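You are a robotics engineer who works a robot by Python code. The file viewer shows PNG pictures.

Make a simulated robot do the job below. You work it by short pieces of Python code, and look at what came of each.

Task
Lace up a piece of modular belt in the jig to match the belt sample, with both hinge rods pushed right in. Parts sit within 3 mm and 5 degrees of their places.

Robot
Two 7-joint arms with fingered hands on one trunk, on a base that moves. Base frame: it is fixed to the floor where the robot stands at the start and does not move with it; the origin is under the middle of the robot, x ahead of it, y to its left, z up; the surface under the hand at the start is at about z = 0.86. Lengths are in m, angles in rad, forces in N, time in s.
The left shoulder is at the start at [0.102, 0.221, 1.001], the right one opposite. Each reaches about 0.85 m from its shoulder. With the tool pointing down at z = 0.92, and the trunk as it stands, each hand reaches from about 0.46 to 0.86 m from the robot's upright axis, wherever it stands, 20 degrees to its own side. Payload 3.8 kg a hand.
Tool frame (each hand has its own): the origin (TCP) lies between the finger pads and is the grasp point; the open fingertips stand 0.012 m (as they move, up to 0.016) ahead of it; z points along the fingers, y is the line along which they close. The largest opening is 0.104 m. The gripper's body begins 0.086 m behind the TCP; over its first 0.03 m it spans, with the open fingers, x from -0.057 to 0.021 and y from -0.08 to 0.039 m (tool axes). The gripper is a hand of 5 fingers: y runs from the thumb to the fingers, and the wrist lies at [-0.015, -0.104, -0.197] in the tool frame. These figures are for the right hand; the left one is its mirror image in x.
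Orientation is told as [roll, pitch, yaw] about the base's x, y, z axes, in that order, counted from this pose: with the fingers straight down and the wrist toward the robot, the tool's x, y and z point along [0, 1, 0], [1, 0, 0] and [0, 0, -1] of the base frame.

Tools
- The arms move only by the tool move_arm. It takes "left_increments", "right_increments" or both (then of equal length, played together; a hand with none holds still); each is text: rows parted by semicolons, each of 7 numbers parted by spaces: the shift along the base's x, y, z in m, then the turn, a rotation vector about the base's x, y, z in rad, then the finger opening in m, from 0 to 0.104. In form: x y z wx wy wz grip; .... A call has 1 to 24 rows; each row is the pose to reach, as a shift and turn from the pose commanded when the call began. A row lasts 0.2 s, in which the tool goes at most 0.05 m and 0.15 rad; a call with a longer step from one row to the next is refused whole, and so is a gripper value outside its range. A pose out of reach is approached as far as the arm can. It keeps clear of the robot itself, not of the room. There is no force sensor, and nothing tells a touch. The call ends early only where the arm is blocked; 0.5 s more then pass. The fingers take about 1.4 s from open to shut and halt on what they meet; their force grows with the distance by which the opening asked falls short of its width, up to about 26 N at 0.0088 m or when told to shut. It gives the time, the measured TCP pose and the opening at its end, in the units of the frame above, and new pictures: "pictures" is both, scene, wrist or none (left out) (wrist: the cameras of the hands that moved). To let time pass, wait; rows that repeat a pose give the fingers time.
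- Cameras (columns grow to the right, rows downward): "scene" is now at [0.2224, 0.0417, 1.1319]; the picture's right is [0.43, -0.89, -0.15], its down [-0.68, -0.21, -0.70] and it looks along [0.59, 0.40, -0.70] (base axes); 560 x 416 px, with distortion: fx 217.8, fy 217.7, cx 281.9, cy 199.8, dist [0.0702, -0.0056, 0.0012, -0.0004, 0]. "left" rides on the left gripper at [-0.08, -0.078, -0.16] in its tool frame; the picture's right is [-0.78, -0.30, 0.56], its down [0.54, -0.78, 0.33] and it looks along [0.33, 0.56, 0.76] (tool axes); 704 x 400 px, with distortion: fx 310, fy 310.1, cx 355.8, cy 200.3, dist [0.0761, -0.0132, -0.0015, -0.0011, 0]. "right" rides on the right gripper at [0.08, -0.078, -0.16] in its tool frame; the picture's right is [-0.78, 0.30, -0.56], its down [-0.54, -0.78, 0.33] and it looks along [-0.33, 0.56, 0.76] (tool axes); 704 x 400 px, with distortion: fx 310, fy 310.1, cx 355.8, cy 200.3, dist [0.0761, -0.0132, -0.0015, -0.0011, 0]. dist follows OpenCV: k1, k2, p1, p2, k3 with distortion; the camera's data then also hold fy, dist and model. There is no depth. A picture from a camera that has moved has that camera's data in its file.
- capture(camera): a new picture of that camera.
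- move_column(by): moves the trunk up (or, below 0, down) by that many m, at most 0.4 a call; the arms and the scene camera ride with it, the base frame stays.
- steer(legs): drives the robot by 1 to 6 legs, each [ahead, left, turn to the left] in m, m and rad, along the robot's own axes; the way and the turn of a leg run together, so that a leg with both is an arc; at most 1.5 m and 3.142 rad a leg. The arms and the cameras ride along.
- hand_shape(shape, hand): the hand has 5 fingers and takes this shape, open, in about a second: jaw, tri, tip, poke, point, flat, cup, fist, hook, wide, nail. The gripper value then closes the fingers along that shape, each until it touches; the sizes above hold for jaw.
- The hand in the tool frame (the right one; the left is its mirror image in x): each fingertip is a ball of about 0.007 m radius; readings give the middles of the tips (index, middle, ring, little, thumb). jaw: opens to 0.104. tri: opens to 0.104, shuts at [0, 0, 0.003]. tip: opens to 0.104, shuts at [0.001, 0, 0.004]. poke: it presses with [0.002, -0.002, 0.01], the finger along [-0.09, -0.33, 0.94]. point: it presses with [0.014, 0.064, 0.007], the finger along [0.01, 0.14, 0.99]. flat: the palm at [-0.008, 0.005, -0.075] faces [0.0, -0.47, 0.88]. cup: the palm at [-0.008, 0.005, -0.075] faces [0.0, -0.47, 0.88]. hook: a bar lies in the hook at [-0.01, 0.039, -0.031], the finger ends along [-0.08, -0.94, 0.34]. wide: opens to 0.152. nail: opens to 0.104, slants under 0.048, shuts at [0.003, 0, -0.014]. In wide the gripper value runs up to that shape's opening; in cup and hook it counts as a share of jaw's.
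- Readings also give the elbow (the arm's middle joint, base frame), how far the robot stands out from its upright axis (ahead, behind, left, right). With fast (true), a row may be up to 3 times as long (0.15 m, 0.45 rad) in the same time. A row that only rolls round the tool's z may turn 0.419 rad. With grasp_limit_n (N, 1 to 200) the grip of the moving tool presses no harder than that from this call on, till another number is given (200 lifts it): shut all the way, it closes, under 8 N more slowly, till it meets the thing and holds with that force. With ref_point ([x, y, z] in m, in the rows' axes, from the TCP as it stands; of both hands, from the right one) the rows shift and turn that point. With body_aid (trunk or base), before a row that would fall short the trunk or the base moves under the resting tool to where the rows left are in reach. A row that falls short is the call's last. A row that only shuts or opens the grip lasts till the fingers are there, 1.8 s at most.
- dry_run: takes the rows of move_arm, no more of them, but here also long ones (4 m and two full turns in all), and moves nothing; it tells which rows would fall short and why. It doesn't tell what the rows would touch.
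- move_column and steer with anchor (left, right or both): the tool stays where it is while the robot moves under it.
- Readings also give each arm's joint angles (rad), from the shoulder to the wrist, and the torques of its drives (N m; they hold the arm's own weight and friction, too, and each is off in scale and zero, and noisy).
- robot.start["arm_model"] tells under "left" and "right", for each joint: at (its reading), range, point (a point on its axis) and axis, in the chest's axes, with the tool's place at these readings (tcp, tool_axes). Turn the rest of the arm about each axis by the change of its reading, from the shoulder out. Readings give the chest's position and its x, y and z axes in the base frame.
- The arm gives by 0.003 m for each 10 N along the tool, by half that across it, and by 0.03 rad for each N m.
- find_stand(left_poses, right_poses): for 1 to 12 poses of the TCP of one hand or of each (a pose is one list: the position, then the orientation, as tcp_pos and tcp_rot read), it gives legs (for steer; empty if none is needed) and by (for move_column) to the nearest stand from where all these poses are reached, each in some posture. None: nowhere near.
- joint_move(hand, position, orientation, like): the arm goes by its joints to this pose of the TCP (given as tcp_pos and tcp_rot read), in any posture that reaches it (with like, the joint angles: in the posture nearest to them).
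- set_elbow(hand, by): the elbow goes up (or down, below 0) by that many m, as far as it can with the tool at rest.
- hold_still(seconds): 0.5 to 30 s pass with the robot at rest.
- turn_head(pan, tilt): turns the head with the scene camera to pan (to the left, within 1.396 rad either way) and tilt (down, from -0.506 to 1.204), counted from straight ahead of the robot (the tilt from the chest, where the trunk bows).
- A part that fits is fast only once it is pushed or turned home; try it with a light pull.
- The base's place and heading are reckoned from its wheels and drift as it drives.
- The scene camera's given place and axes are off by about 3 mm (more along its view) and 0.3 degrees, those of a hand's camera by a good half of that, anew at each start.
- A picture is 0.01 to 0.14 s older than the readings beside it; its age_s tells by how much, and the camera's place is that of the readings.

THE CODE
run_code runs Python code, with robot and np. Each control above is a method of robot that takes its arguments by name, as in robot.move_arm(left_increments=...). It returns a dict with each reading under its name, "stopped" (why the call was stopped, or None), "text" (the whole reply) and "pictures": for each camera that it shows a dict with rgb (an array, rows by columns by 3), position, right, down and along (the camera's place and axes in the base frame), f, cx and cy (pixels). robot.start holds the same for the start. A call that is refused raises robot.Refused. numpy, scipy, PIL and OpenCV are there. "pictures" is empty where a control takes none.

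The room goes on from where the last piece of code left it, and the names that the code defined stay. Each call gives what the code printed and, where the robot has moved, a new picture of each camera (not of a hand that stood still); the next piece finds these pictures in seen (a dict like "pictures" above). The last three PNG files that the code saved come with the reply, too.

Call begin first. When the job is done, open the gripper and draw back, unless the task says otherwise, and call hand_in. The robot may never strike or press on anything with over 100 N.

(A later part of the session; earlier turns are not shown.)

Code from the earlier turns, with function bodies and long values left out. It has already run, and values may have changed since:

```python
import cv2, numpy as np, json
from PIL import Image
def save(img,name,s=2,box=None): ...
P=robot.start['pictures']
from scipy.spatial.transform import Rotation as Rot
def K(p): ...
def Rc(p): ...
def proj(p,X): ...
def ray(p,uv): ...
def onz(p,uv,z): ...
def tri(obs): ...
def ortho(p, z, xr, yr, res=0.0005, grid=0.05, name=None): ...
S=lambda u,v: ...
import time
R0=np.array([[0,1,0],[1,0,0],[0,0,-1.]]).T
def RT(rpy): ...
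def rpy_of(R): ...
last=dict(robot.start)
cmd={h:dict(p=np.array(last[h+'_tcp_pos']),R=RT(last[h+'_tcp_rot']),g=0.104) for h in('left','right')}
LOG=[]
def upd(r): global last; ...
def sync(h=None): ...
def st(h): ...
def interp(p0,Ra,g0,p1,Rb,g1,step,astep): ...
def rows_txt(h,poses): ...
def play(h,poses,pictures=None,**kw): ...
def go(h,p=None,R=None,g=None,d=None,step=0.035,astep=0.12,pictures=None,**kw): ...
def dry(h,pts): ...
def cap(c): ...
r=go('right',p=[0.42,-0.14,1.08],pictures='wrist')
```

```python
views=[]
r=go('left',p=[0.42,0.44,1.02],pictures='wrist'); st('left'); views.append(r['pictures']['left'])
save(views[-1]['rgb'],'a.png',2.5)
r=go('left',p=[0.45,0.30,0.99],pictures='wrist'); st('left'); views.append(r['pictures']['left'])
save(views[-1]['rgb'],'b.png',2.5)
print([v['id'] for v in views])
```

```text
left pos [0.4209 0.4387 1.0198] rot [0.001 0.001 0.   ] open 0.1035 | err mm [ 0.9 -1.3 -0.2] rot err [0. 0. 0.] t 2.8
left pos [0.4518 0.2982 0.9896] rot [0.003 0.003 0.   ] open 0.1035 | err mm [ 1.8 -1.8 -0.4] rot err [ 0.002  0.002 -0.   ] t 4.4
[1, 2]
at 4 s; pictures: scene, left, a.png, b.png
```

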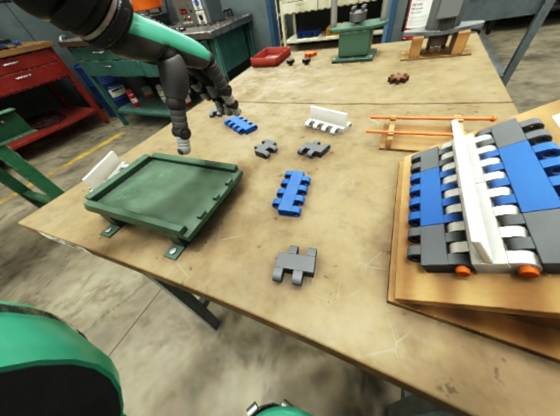

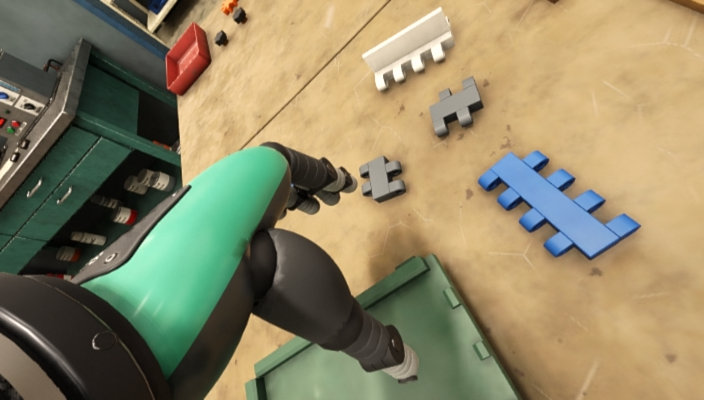

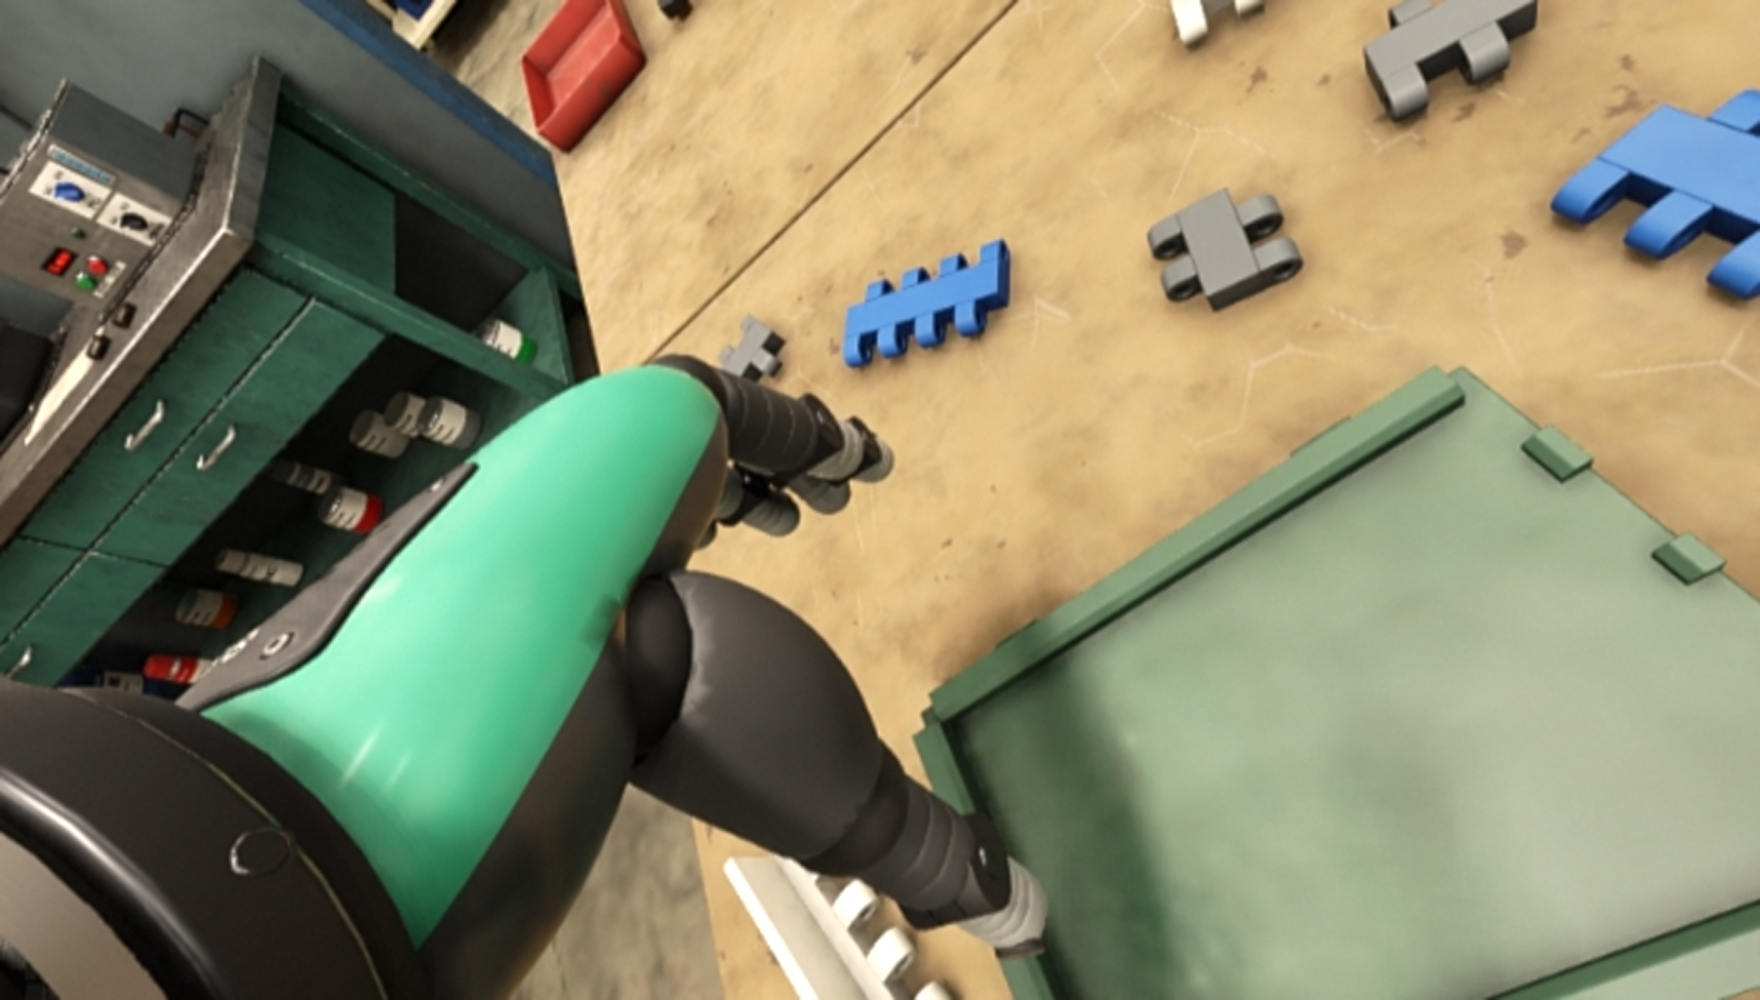

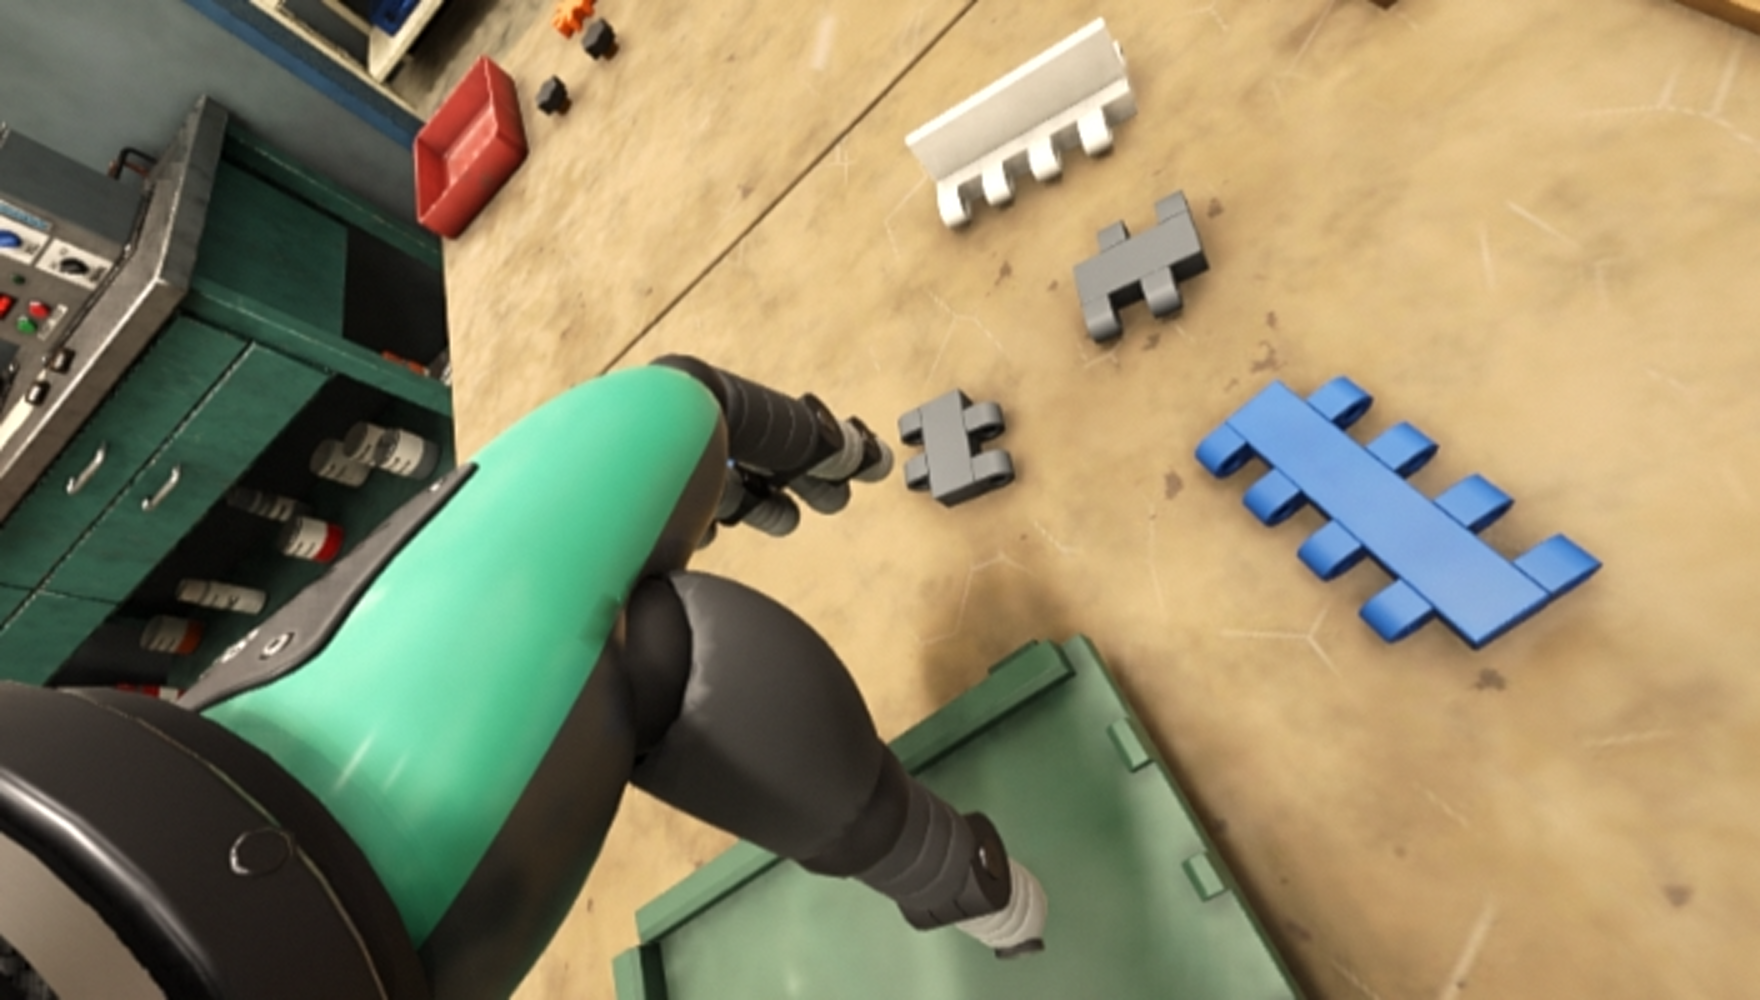

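```python
print(r['text'])
D=np.radians
lp=[[0.385,0.38,0.91,0,0,D(3)],[0.385,0.38,0.91,0,0,D(-87)],[0.34,0.30,0.91,0,0,D(3)],[0.34,0.12,0.875,0,0,D(12)],[0.46,0.18,0.875,0,0,D(-80)],[0.59,0.19,0.875,0,0,D(-12)],[0.575,0.30,0.875,0,0,D(-98)],[0.67,0.43,0.875,0,0,D(-22)],[0.73,0.55,0.875,0,0,0],[0.39,0.58,0.89,0,0,D(-73)]]
rp=[[0.66,-0.03,0.9,0,0,D(3)],[0.715,-0.03,0.9,0,0,D(3)],[0.37,0.08,0.907,0,0,D(3)],[0.37,0.26,0.907,0,0,D(3)]]
for a in (dict(left_poses=lp),dict(right_poses=rp),dict(left_poses=lp,right_poses=rp)):
    try: print(robot.find_stand(**a)['text'])
    except Exception as e: print(e)
```

```text
time: 4.4
left_tcp_pos: [0.4518, 0.2982, 0.9896]
left_tcp_rot: [0.003, 0.003, 0.0]
left_opening: 0.1035
left_shape: jaw
left_fingertips: [[-0.0062, 0.0586, 0.0028], [0.0114, 0.0591, 0.0046], [0.0284, 0.0597, -0.0006], [0.0432, 0.0573, -0.0189], [-0.0001, -0.0588, 0.0025]]
left_joint angles: [0.527, 1.684, 0.415, 2.258, 1.628, -1.484, 0.731]
left_joint torques: [6.07, 8.36, 5.61, -2.14, -0.6, 0.49, -0.06]
left_elbow: [0.1206, 0.5087, 1.0501]
right_tcp_pos: [0.4207, -0.1396, 1.0796]
right_tcp_rot: [0.0, 0.0, 0.0]
right_opening: 0.1037
right_shape: jaw
right_fingertips: [[0.0063, 0.0585, 0.0026], [-0.0111, 0.0593, 0.0044], [-0.0272, 0.0586, -0.0005], [-0.0428, 0.0571, -0.0184], [0.0, -0.0587, 0.0015]]
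right_joint angles: [2.473, 0.925, -1.21, 2.126, -1.445, 1.852, -1.932]
right_joint torques: [8.15, -2.08, 5.56, -2.8, -0.49, -0.25, -0.05]
right_elbow: [0.2634, -0.4371, 1.1172]
left joints allow a turn about the tool's z of: [2.967, -2.269]
trunk travel left (down, up): [-0.1, 0.356]
robot x, y, heading: [-0.0005, 0.0027, 0.0]
stands out: [0.526, 0.316, 0.581, 0.508]
chest position: [0.0634, -0.0003, 1.0148]
chest axes: [[0.9466, 0.0, -0.3225], [0.0, 1.0, 0.0], [0.3225, 0.0, 0.9466]]
head pan, tilt: [0.473, 0.487]
legs: [[-0.075, 0.3, 0.0], [0.0, 0.0, -0.524]]
by: -0.1
legs: []
by: 0.0
legs: None
by: None
at 4 s; pictures: scene
```

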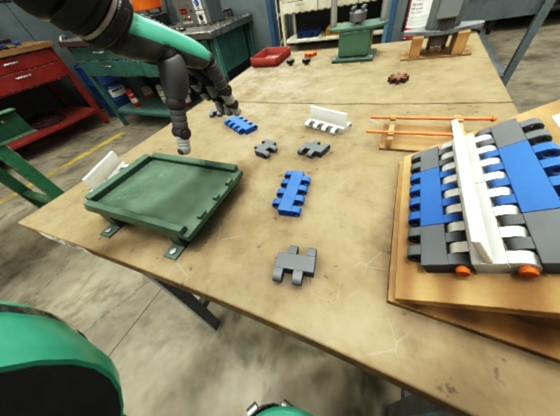

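```python
from scipy.optimize import least_squares
AM=robot.start['arm_model']
def fk(h,q,full=False):
    m=AM[h];R=np.eye(3);t=np.zeros(3);pts=[]
    for i in range(7):
        a=np.array(m['axis'][i]);a=a/np.linalg.norm(a);p=np.array(m['point'][i])
        pts.append(R@p+t)
        Ri=Rot.from_rotvec(a*(q[i]-m['at'][i])).as_matrix()
        t=R@(p-Ri@p)+t;R=R@Ri
    o=(R@np.array(m['tcp'])+t,R@np.array(m['tool_axes']).T)
    return o+(pts,) if full else o
def chest(): return np.array(last['chest position']),np.array(last['chest axes']).T
cp,cR=chest()
for h in('left','right'):
    p,R=fk(h,last[h+'_joint angles']);print(cp+cR@p,rpy_of(cR@R))
def dr(h,p,yaw):
    t=dry(h,[([p[0],p[1],1.0],[0,0,D(yaw)]),(p,[0,0,D(yaw)])])
    return t.replace('\n',' | ')[:330]
for p,y in [([0.385,0.38,0.91],3),([0.385,0.38,0.91],-87),([0.34,0.30,0.91],3),([0.34,0.30,0.91],-87),([0.34,0.46,0.91],3),([0.34,0.46,0.91],-87),([0.34,0.12,0.875],12),([0.34,0.12,0.875],-78),([0.46,0.18,0.875],-80),([0.46,0.18,0.875],10),([0.59,0.19,0.875],-12),([0.59,0.19,0.875],-102),([0.575,0.30,0.875],-98),([0.575,0.30,0.875],-8),([0.67,0.43,0.875],-22),([0.67,0.43,0.875],-112),([0.73,0.55,0.875],0),([0.39,0.58,0.89],-73),([0.70,0.2,0.89],-19)]:
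    print(p,y,dr('left',p,y))
```

```text
[0.4494 0.2987 0.9895] [0.0031 0.0033 0.001 ]
[ 0.4194 -0.1397  1.0795] [-0.0016  0.0002  0.0004]
[0.385, 0.38, 0.91] 3 every row is in reach | left fingertips at the last pose, as now bent (base frame): [[0.443, 0.376, 0.908], [0.443, 0.393, 0.907], [0.443, 0.41, 0.911], [0.439, 0.425, 0.93], [0.326, 0.376, 0.909]]
[0.385, 0.38, 0.91] -87 every row is in reach | left fingertips at the last pose, as now bent (base frame): [[0.382, 0.321, 0.908], [0.399, 0.321, 0.907], [0.416, 0.32, 0.911], [0.431, 0.324, 0.93], [0.382, 0.438, 0.909]]
[0.34, 0.3, 0.91] 3 left hand would fall short: row 2 (row 2: joint 4, 6 at its end (1 is at the shoulder); short by 0.087 m and 0.0 rad; the last pose is in reach with the trunk moved by -0.1 m; with body_aid the robot looks for a place from which the rows are in reach) | left fingertips at the last pose, as now bent (base frame): [[0.398, 0.296, 
[0.34, 0.3, 0.91] -87 every row is in reach | left fingertips at the last pose, as now bent (base frame): [[0.337, 0.241, 0.908], [0.354, 0.241, 0.907], [0.371, 0.24, 0.911], [0.386, 0.244, 0.93], [0.337, 0.358, 0.909]]
[0.34, 0.46, 0.91] 3 every row is in reach | left fingertips at the last pose, as now bent (base frame): [[0.398, 0.456, 0.908], [0.398, 0.473, 0.907], [0.398, 0.49, 0.911], [0.394, 0.505, 0.93], [0.281, 0.456, 0.909]]
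[0.34, 0.46, 0.91] -87 every row is in reach | left fingertips at the last pose, as now bent (base frame): [[0.337, 0.401, 0.908], [0.354, 0.401, 0.907], [0.371, 0.4, 0.911], [0.386, 0.404, 0.93], [0.337, 0.518, 0.909]]
[0.34, 0.12, 0.875] 12 left hand would fall short: row 1, 2 (row 1: the arm would meet the robot's body; short by 0.022 m and 0.017 rad; the last pose is in reach with the trunk moved by 0.2 m; with body_aid the robot looks for a place from which the rows are in reach) | left fingertips at the last pose, as now bent (base frame): [[0.398, 0.125, 0.873
[0.34, 0.12, 0.875] -78 left hand would fall short: row 2 (row 2: joint 4 at its end (1 is at the shoulder); short by 0.021 m and 0.0 rad; the last pose is in reach with the trunk moved by 0.05 m; with body_aid the robot looks for a place from which the rows are in reach) | left fingertips at the last pose, as now bent (base frame): [[0.346, 0.061, 0.8
[0.46, 0.18, 0.875] -80 every row is in reach | left fingertips at the last pose, as now bent (base frame): [[0.464, 0.121, 0.873], [0.481, 0.123, 0.872], [0.498, 0.125, 0.876], [0.512, 0.13, 0.895], [0.449, 0.237, 0.874]]
[0.46, 0.18, 0.875] 10 every row is in reach | left fingertips at the last pose, as now bent (base frame): [[0.518, 0.183, 0.873], [0.516, 0.2, 0.872], [0.514, 0.217, 0.876], [0.508, 0.231, 0.895], [0.402, 0.169, 0.874]]
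[0.59, 0.19, 0.875] -12 every row is in reach | left fingertips at the last pose, as now bent (base frame): [[0.645, 0.171, 0.873], [0.65, 0.187, 0.872], [0.654, 0.204, 0.876], [0.654, 0.219, 0.895], [0.532, 0.201, 0.874]]
[0.59, 0.19, 0.875] -102 every row is in reach | left fingertips at the last pose, as now bent (base frame): [[0.572, 0.133, 0.873], [0.588, 0.129, 0.872], [0.604, 0.124, 0.876], [0.62, 0.124, 0.895], [0.602, 0.247, 0.874]]
[0.575, 0.3, 0.875] -98 every row is in reach | left fingertips at the last pose, as now bent (base frame): [[0.561, 0.242, 0.873], [0.577, 0.239, 0.872], [0.594, 0.236, 0.876], [0.609, 0.237, 0.895], [0.583, 0.357, 0.874]]
[0.575, 0.3, 0.875] -8 every row is in reach | left fingertips at the last pose, as now bent (base frame): [[0.631, 0.285, 0.873], [0.635, 0.302, 0.872], [0.638, 0.318, 0.876], [0.637, 0.334, 0.895], [0.516, 0.307, 0.874]]
[0.67, 0.43, 0.875] -22 every row is in reach | left fingertips at the last pose, as now bent (base frame): [[0.721, 0.402, 0.873], [0.728, 0.417, 0.872], [0.736, 0.432, 0.876], [0.739, 0.447, 0.895], [0.615, 0.451, 0.874]]
[0.67, 0.43, 0.875] -112 left hand would fall short: row 1, 2 (row 1: joint 2 at its end (1 is at the shoulder); short by 0.063 m and 0.471 rad; no clear posture reaches the last pose from here; it does with the base 0.2 m ahead and 0.0 to the left; with body_aid the robot looks for a place from which the rows are in reach) | left fingertips at the last
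[0.73, 0.55, 0.875] 0 left hand would fall short: row 1, 2 (row 1: the arm is stretched; short by 0.035 m and 0.0 rad; the last pose is in reach with the trunk moved by -0.05 m; with body_aid the robot looks for a place from which the rows are in reach) | left fingertips at the last pose, as now bent (base frame): [[0.788, 0.543, 0.873], [0.789, 0.56
[0.39, 0.58, 0.89] -73 every row is in reach | left fingertips at the last pose, as now bent (base frame): [[0.401, 0.522, 0.888], [0.417, 0.526, 0.887], [0.434, 0.53, 0.891], [0.447, 0.537, 0.91], [0.372, 0.635, 0.889]]
[0.7, 0.2, 0.89] -19 every row is in reach | left fingertips at the last pose, as now bent (base frame): [[0.752, 0.174, 0.888], [0.759, 0.19, 0.887], [0.765, 0.206, 0.891], [0.768, 0.221, 0.91], [0.644, 0.218, 0.889]]
at 4 s; pictures: scene
```

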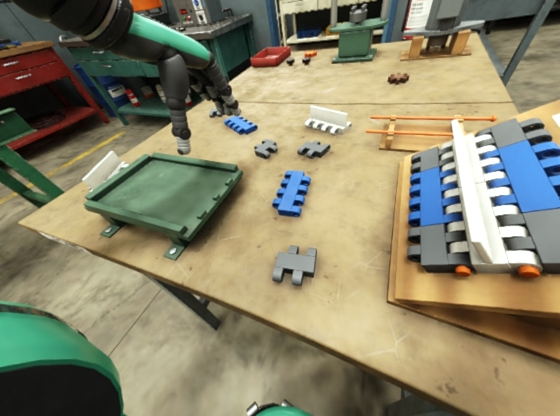

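```python
calL=[v for v in views]
plan=[([0.50,0.28,1.0],[0,0,0]),([0.50,0.30,1.0],[0,0,-0.7]),([0.48,0.26,1.0],[0,0,-1.5]),([0.46,0.20,1.0],[0.3,0,-1.5]),([0.48,0.32,1.0],[0,0.3,-1.4]),([0.44,0.36,1.02],[-0.3,0,-1.3]),([0.50,0.33,1.02],[0,0.35,-0.3]),([0.52,0.33,1.02],[-0.35,0.2,0]),([0.55,0.35,1.0],[0,0,0.5]),([0.47,0.45,1.03],[-0.3,0.25,0.0])]
for p,o in plan:
    t=dry('left',[(p,o)])
    if not t.startswith('every'): print('skip',p,o,t[:200]); continue
    r=go('left',p=p,R=o,pictures='wrist'); st('left'); calL.append(r['pictures']['left'])
ims=[v['rgb'] for v in calL[2:]]
while len(ims)%2: ims.append(ims[0]*0)
Image.fromarray(np.vstack([np.hstack(ims[i:i+2]) for i in range(0,len(ims),2)])).save('a.png')
print([v['id'] for v in calL])
```

```text
left pos [0.5003 0.2791 1.0008] rot [ 0.001  0.003 -0.002] open 0.1035 | err mm [ 0.3 -0.9  0.8] rot err [ 0.001  0.003 -0.002] t 5.3
left pos [0.5018 0.2989 1.0003] rot [ 0.003  0.001 -0.703] open 0.1035 | err mm [ 1.8 -1.1  0.3] rot err [ 0.003 -0.001 -0.003] t 6.9
left pos [0.4805 0.258  1.0004] rot [ 0.002  0.001 -1.504] open 0.1035 | err mm [ 0.5 -2.   0.4] rot err [ 0.001 -0.002 -0.004] t 8.7
left pos [0.461  0.1979 1.0014] rot [ 0.3   -0.004 -1.501] open 0.1035 | err mm [ 1.  -2.1  1.4] rot err [-0.004 -0.    -0.001] t 9.8
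left pos [0.4805 0.319  1.0003] rot [-0.006  0.295 -1.403] open 0.1035 | err mm [ 0.5 -1.   0.3] rot err [-0.006  0.005 -0.001] t 11.1
left pos [0.4394 0.359  1.021 ] rot [-0.303 -0.003 -1.304] open 0.1035 | err mm [-0.6 -1.   1. ] rot err [-0.004  0.002 -0.004] t 12.4
left pos [0.5    0.3289 1.0191] rot [-0.003  0.348 -0.306] open 0.1035 | err mm [ 0.  -1.1 -0.9] rot err [-0.003 -0.001 -0.005] t 14.8
left pos [0.5204 0.3277 1.0197] rot [-0.353  0.201  0.001] open 0.1035 | err mm [ 0.4 -2.3 -0.3] rot err [-0.003  0.001  0.002] t 16.3
left pos [0.5498 0.3492 1.0005] rot [ 0.003 -0.002  0.497] open 0.1035 | err mm [-0.2 -0.8  0.5] rot err [ 0.004 -0.    -0.003] t 17.9
left pos [0.4697 0.4504 1.0303] rot [-0.308  0.244 -0.008] open 0.1035 | err mm [-0.3  0.4  0.3] rot err [-0.008 -0.006 -0.006] t 19.5
[1, 2, 3, 4, 5, 6, 7, 8, 9, 10, 11, 12]
at 20 s; pictures: scene, left, a.png
```

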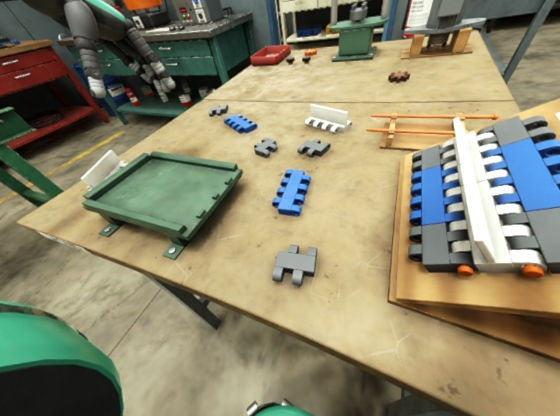

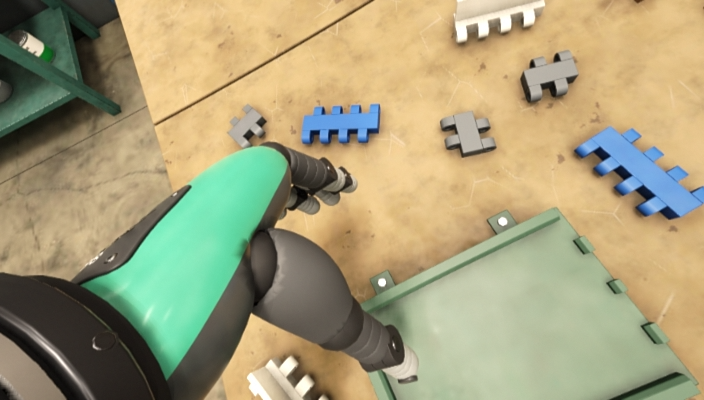

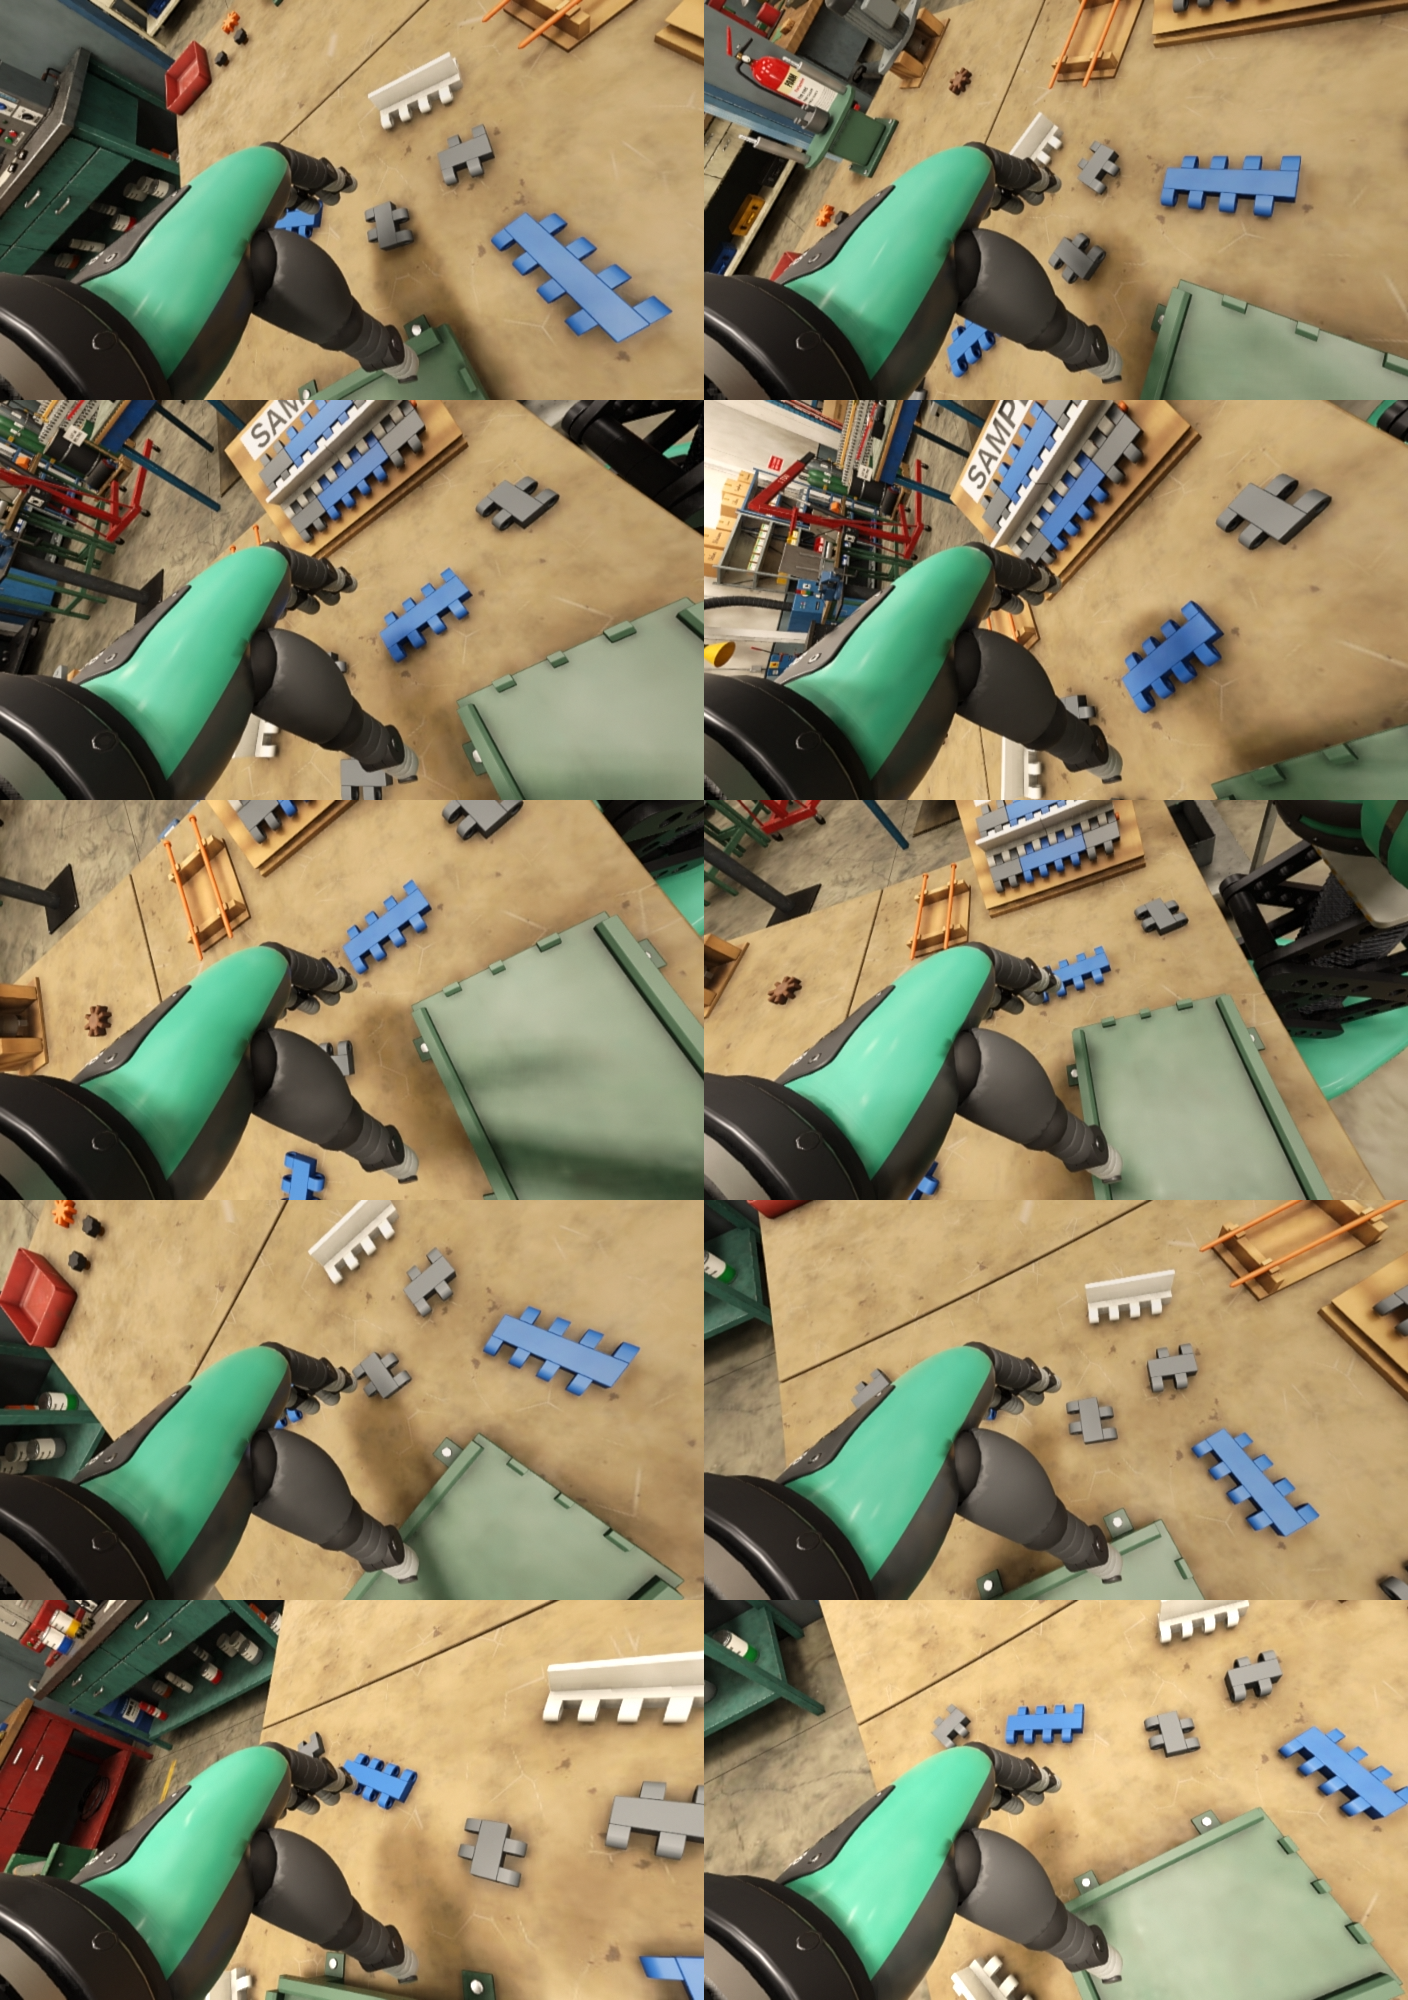

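```python
def tabmask(rgb):
    f=cv2.GaussianBlur(rgb,(0,0),0.8).astype(float)+1
    r,g,b=f[...,0],f[...,1],f[...,2]
    m=(r>75)&(g/r>0.70)&(g/r<0.95)&(b/r>0.38)&(b/r<0.80)
    m=cv2.morphologyEx(m.astype(np.uint8),cv2.MORPH_CLOSE,np.ones((3,3),np.uint8))
    m[:3]=0;m[-3:]=0;m[:,:3]=0;m[:,-3:]=0
    return cv2.erode(m,np.ones((7,7),np.uint8))
XR=(0.28,0.80);YR=(0.03,0.62);RES=0.001
def tex(p,z,xr=XR,yr=YR):
    g=np.log(p['rgb'].astype(np.float32).mean(2)+5)
    m=tabmask(p['rgb']).astype(np.float32)
    q=dict(p);q['rgb']=g;o=ortho(q,z,xr,yr,RES,0);q['rgb']=m;om=(ortho(q,z,xr,yr,RES,0)>0.9).astype(np.float32)
    lo=cv2.GaussianBlur(o*om,(0,0),5)/(cv2.GaussianBlur(om,(0,0),5)+1e-6)
    hp=cv2.GaussianBlur((o-lo)*om,(0,0),0.9)
    return hp.astype(np.float32),om
def match(pa,ta,pb,tb,z,xr=XR,yr=YR,W=14,Sr=7,thr=0.72):
    out=[];a,ma=ta;b,mb=tb
    for i in range(W+Sr,a.shape[0]-W-Sr,16):
        for j in range(W+Sr,a.shape[1]-W-Sr,16):
            if ma[i-W:i+W+1,j-W:j+W+1].min()<1 or mb[i-W-3:i+W+4,j-W-3:j+W+4].min()<1: continue
            c=cv2.matchTemplate(b[i-W-Sr:i+W+Sr+1,j-W-Sr:j+W+Sr+1],a[i-W:i+W+1,j-W:j+W+1],cv2.TM_CCOEFF_NORMED)
            u,v=np.unravel_index(c.argmax(),c.shape)
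            if c[u,v]<thr or min(u,v)==0 or max(u,v)==2*Sr: continue
            H=np.array([[c[u+1,v]+c[u-1,v]-2*c[u,v],(c[u+1,v+1]+c[u-1,v-1]-c[u+1,v-1]-c[u-1,v+1])/4],[0,c[u,v+1]+c[u,v-1]-2*c[u,v]]]);H[1,0]=H[0,1]
            if np.linalg.eigvalsh(H).max()>-0.04: continue
            d=-np.linalg.solve(H,[(c[u+1,v]-c[u-1,v])/2,(c[u,v+1]-c[u,v-1])/2])
            if abs(d).max()>1: continue
            Xa=[xr[1]-i*RES,yr[1]-j*RES,z];Xb=[xr[1]-(i+u-Sr+d[0])*RES,yr[1]-(j+v-Sr+d[1])*RES,z]
            out.append(np.r_[proj(pa,Xa)[0],proj(pb,Xb)[0]])
    return np.array(out).reshape(-1,4)
def corr(p,c):
    # c: shift (cam axes, m) and rotvec (cam axes)
    q=dict(p);M=Rc(p).T;U,_,V=np.linalg.svd(M);M=U@V
    q['position']=p['position']+M@c[:3];M=M@Rot.from_rotvec(c[3:6]).as_matrix()
    q['right'],q['down'],q['along']=M.T
    return q
def camray(p,uv):
    n=cv2.undistortPointsIter(np.ascontiguousarray(uv,float).reshape(-1,1,2),K(p),np.array(p['dist'],float),None,None,(3,50,1e-9)).reshape(-1,2)
    return np.c_[n,np.ones(len(n))]
def calib(V,z0,c0=np.zeros(6),xr=XR,yr=YR):
    Vc=[corr(v,c0) for v in V]
    T=[tex(v,z0,xr,yr) for v in Vc];Ms=[]
    for i in range(len(V)):
        for j in range(i+1,len(V)):
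            m=match(Vc[i],T[i],Vc[j],T[j],z0,xr,yr)
            if len(m)>2: Ms.append((i,j,camray(V[i],m[:,:2]),camray(V[j],m[:,2:])))
    n=len(V);print('pairs',len(Ms),'matches',sum(len(m[2]) for m in Ms))
    def res(x):
        C=[corr(V[i],x[:6]+x[9+6*i:15+6*i]) for i in range(n)]
        nn=np.array([-x[7],-x[8],1]);dd=x[6]-x[7]*0.5-x[8]*0.3
        def hit(c,r):
            d=r@Rc(c);t=(dd-nn@c['position'])/(d@nn);return c['position']+d*t[:,None]
        out=[((hit(C[i],a)-hit(C[j],b))[:,:2]/0.0006).ravel() for i,j,a,b in Ms]
        out.append((x[9:].reshape(n,6)/np.array([3e-4]*3+[1e-3]*3)).ravel())
        out.append(x[:6]/np.array([3e-3]*3+[5e-3]*3))
        return np.concatenate(out)
    x0=np.r_[c0,z0,0,0,np.zeros(6*n)]
    s=least_squares(res,x0,loss='soft_l1',x_scale=1e-3)
    rr=s.fun[:-6*n-6]*0.6
    cov=np.linalg.inv(s.jac.T@s.jac)
    print('c',s.x[:6],'sd',np.sqrt(np.diag(cov))[:9]*1000,'plane',s.x[6:9],'med res mm',np.median(abs(rr)))
    print(np.round(s.x[9:].reshape(n,6)*1000,2))
    return s.x
t=time.time()
x=calib(calL,0.865);x=calib(calL,x[6],x[:6]);print(time.time()-t)
CAL={'left':x[:6].copy(),'right':np.zeros(6),'scene':np.zeros(6)};ZT=x[6];xcal=x
ortho(corr(calL[9],CAL['left']),ZT,(0.28,0.8),(0.0,0.62),0.0005,name='a.png')
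```

```text
pairs 66 matches 4117
c [-0.0011 -0.0002  0.0008 -0.0007  0.0013  0.0002] sd [0.4198 0.3461 0.8258 0.8478 0.6514 1.2517 0.7571 0.8181 0.7831] plane [ 0.8593 -0.0002 -0.001 ] med res mm 0.07261655936352529
[[ 0.27 -0.58  0.74 -0.43  0.48 -0.12]
 [-0.39  0.58 -0.29 -0.23 -0.09  0.85]
 [ 0.35 -1.54  0.19  1.06  0.45  0.56]
 [-0.24  0.74 -0.25 -0.69 -0.36  0.25]
 [ 0.01 -0.58 -0.09 -0.45 -0.77 -1.15]
 [-0.64 -0.04 -0.82 -0.27  0.33 -0.51]
 [-0.03 -0.17  0.03  0.2   0.11  0.31]
 [-0.53  0.07 -1.32 -0.5  -1.28  0.38]
 [ 0.1   0.18  0.6   0.61  0.04  0.25]
 [ 0.85  0.21  0.3   0.14 -0.59  0.69]
 [ 0.37  0.11  1.01 -0.24  0.42 -0.7 ]
 [-0.08 -0.02 -0.21  2.41  0.97 -2.58]]
pairs 66 matches 4201
c [-0.0011 -0.0003  0.0009 -0.0009  0.0014  0.    ] sd [0.4171 0.3386 0.822  0.8534 0.6545 1.2543 0.7341 0.8208 0.7905] plane [ 0.8592 -0.0003 -0.001 ] med res mm 0.07270863003114303
[[ 0.3  -0.51  0.79 -0.33  0.46 -0.12]
 [-0.33  0.67 -0.25 -0.09 -0.19  0.75]
 [ 0.25 -1.47  0.18  1.1   0.65  0.59]
 [-0.18  0.87 -0.24 -0.44 -0.48  0.26]
 [-0.03 -0.51 -0.09 -0.35 -0.58 -1.24]
 [-0.62 -0.04 -0.83 -0.37  0.35 -0.44]
 [ 0.01 -0.18  0.02  0.17  0.08  0.3 ]
 [-0.47  0.08 -1.32 -0.47 -1.43  0.28]
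 [ 0.08  0.11  0.6   0.39  0.07  0.35]
 [ 0.86  0.16  0.28 -0.03 -0.75  0.69]
 [ 0.29  0.13  1.07 -0.3   0.59 -0.71]
 [-0.05 -0.   -0.2   2.38  0.86 -2.56]]
21.212300062179565
at 20 s; pictures: a.png
```

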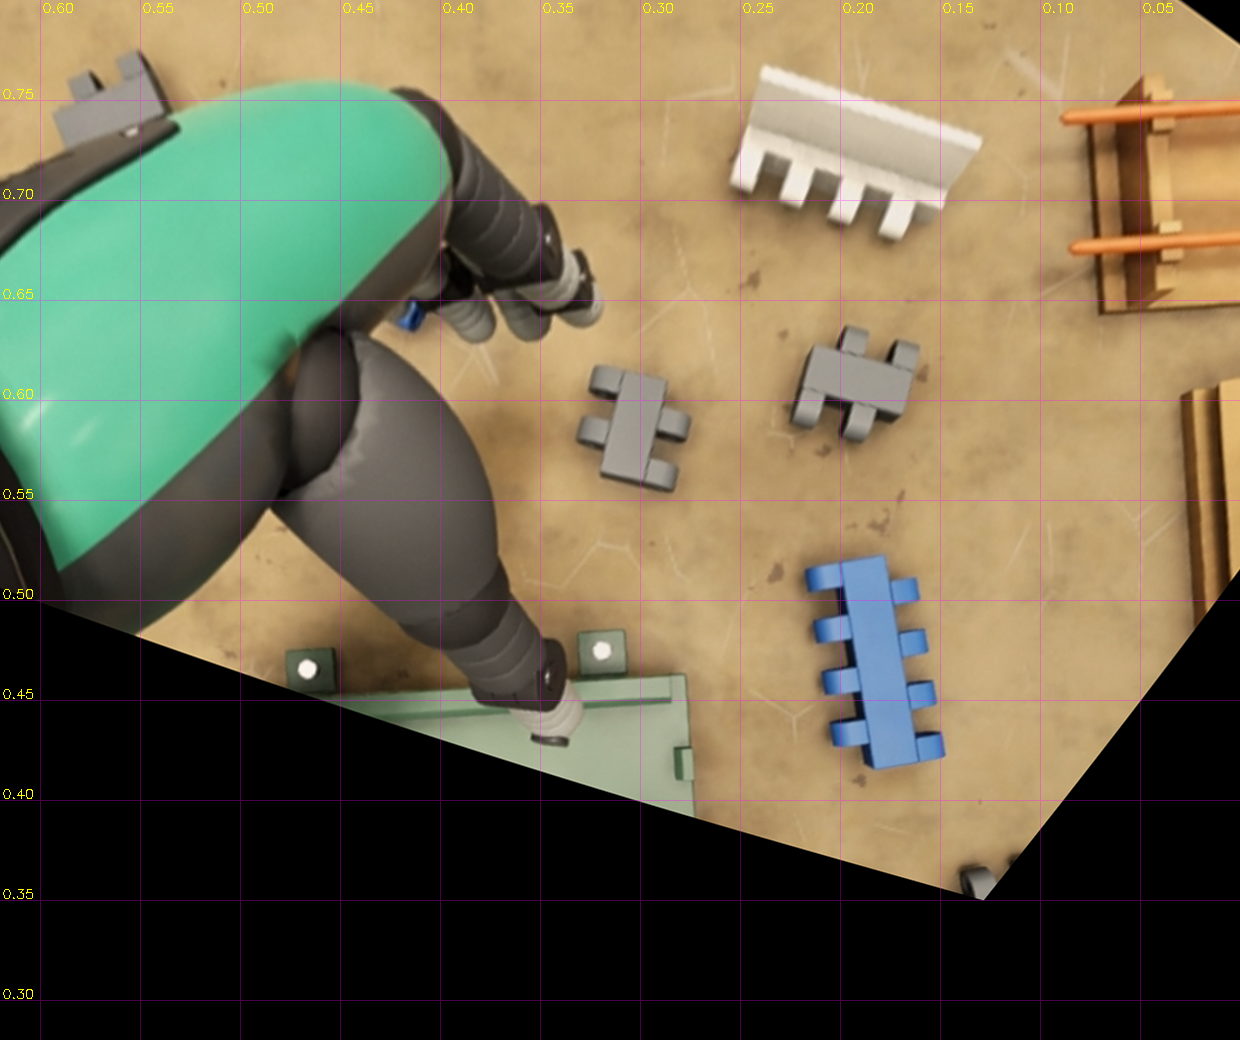

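```python
VL=[corr(v,xcal[:6]+xcal[9+6*i:15+6*i]) for i,v in enumerate(calL)]
def crop(p,X,hw,hh,s):
    u,v=proj(p,X)[0];u=int(np.clip(u,hw,p['rgb'].shape[1]-hw));v=int(np.clip(v,hh,p['rgb'].shape[0]-hh))
    return cv2.resize(p['rgb'][v-hh:v+hh,u-hw:u+hw],None,fx=s,fy=s,interpolation=cv2.INTER_CUBIC)
a=np.hstack([ortho(VL[i],0.873,(0.40,0.54),(0.14,0.23),0.00018,0.01) for i in (2,3,8)])
Image.fromarray(a).save('a.png')
b=np.vstack([np.hstack([crop(VL[5],[0.34,0.12,0.87],70,50,6),crop(VL[4],[0.34,0.12,0.87],70,50,6)]),np.hstack([crop(VL[5],[0.47,0.18,0.87],70,50,6),crop(VL[1],[0.58,0.30,0.87],70,50,6)])])
Image.fromarray(b).save('b.png')
c=np.vstack([np.hstack([ortho(VL[i],0.898,(0.28,0.48),(0.25,0.51),0.0003,0.02) for i in ii]) for ii in((6,7),(0,11))])
Image.fromarray(c).save('c.png')
```

```text
at 20 s; pictures: a.png, b.png, c.png
```

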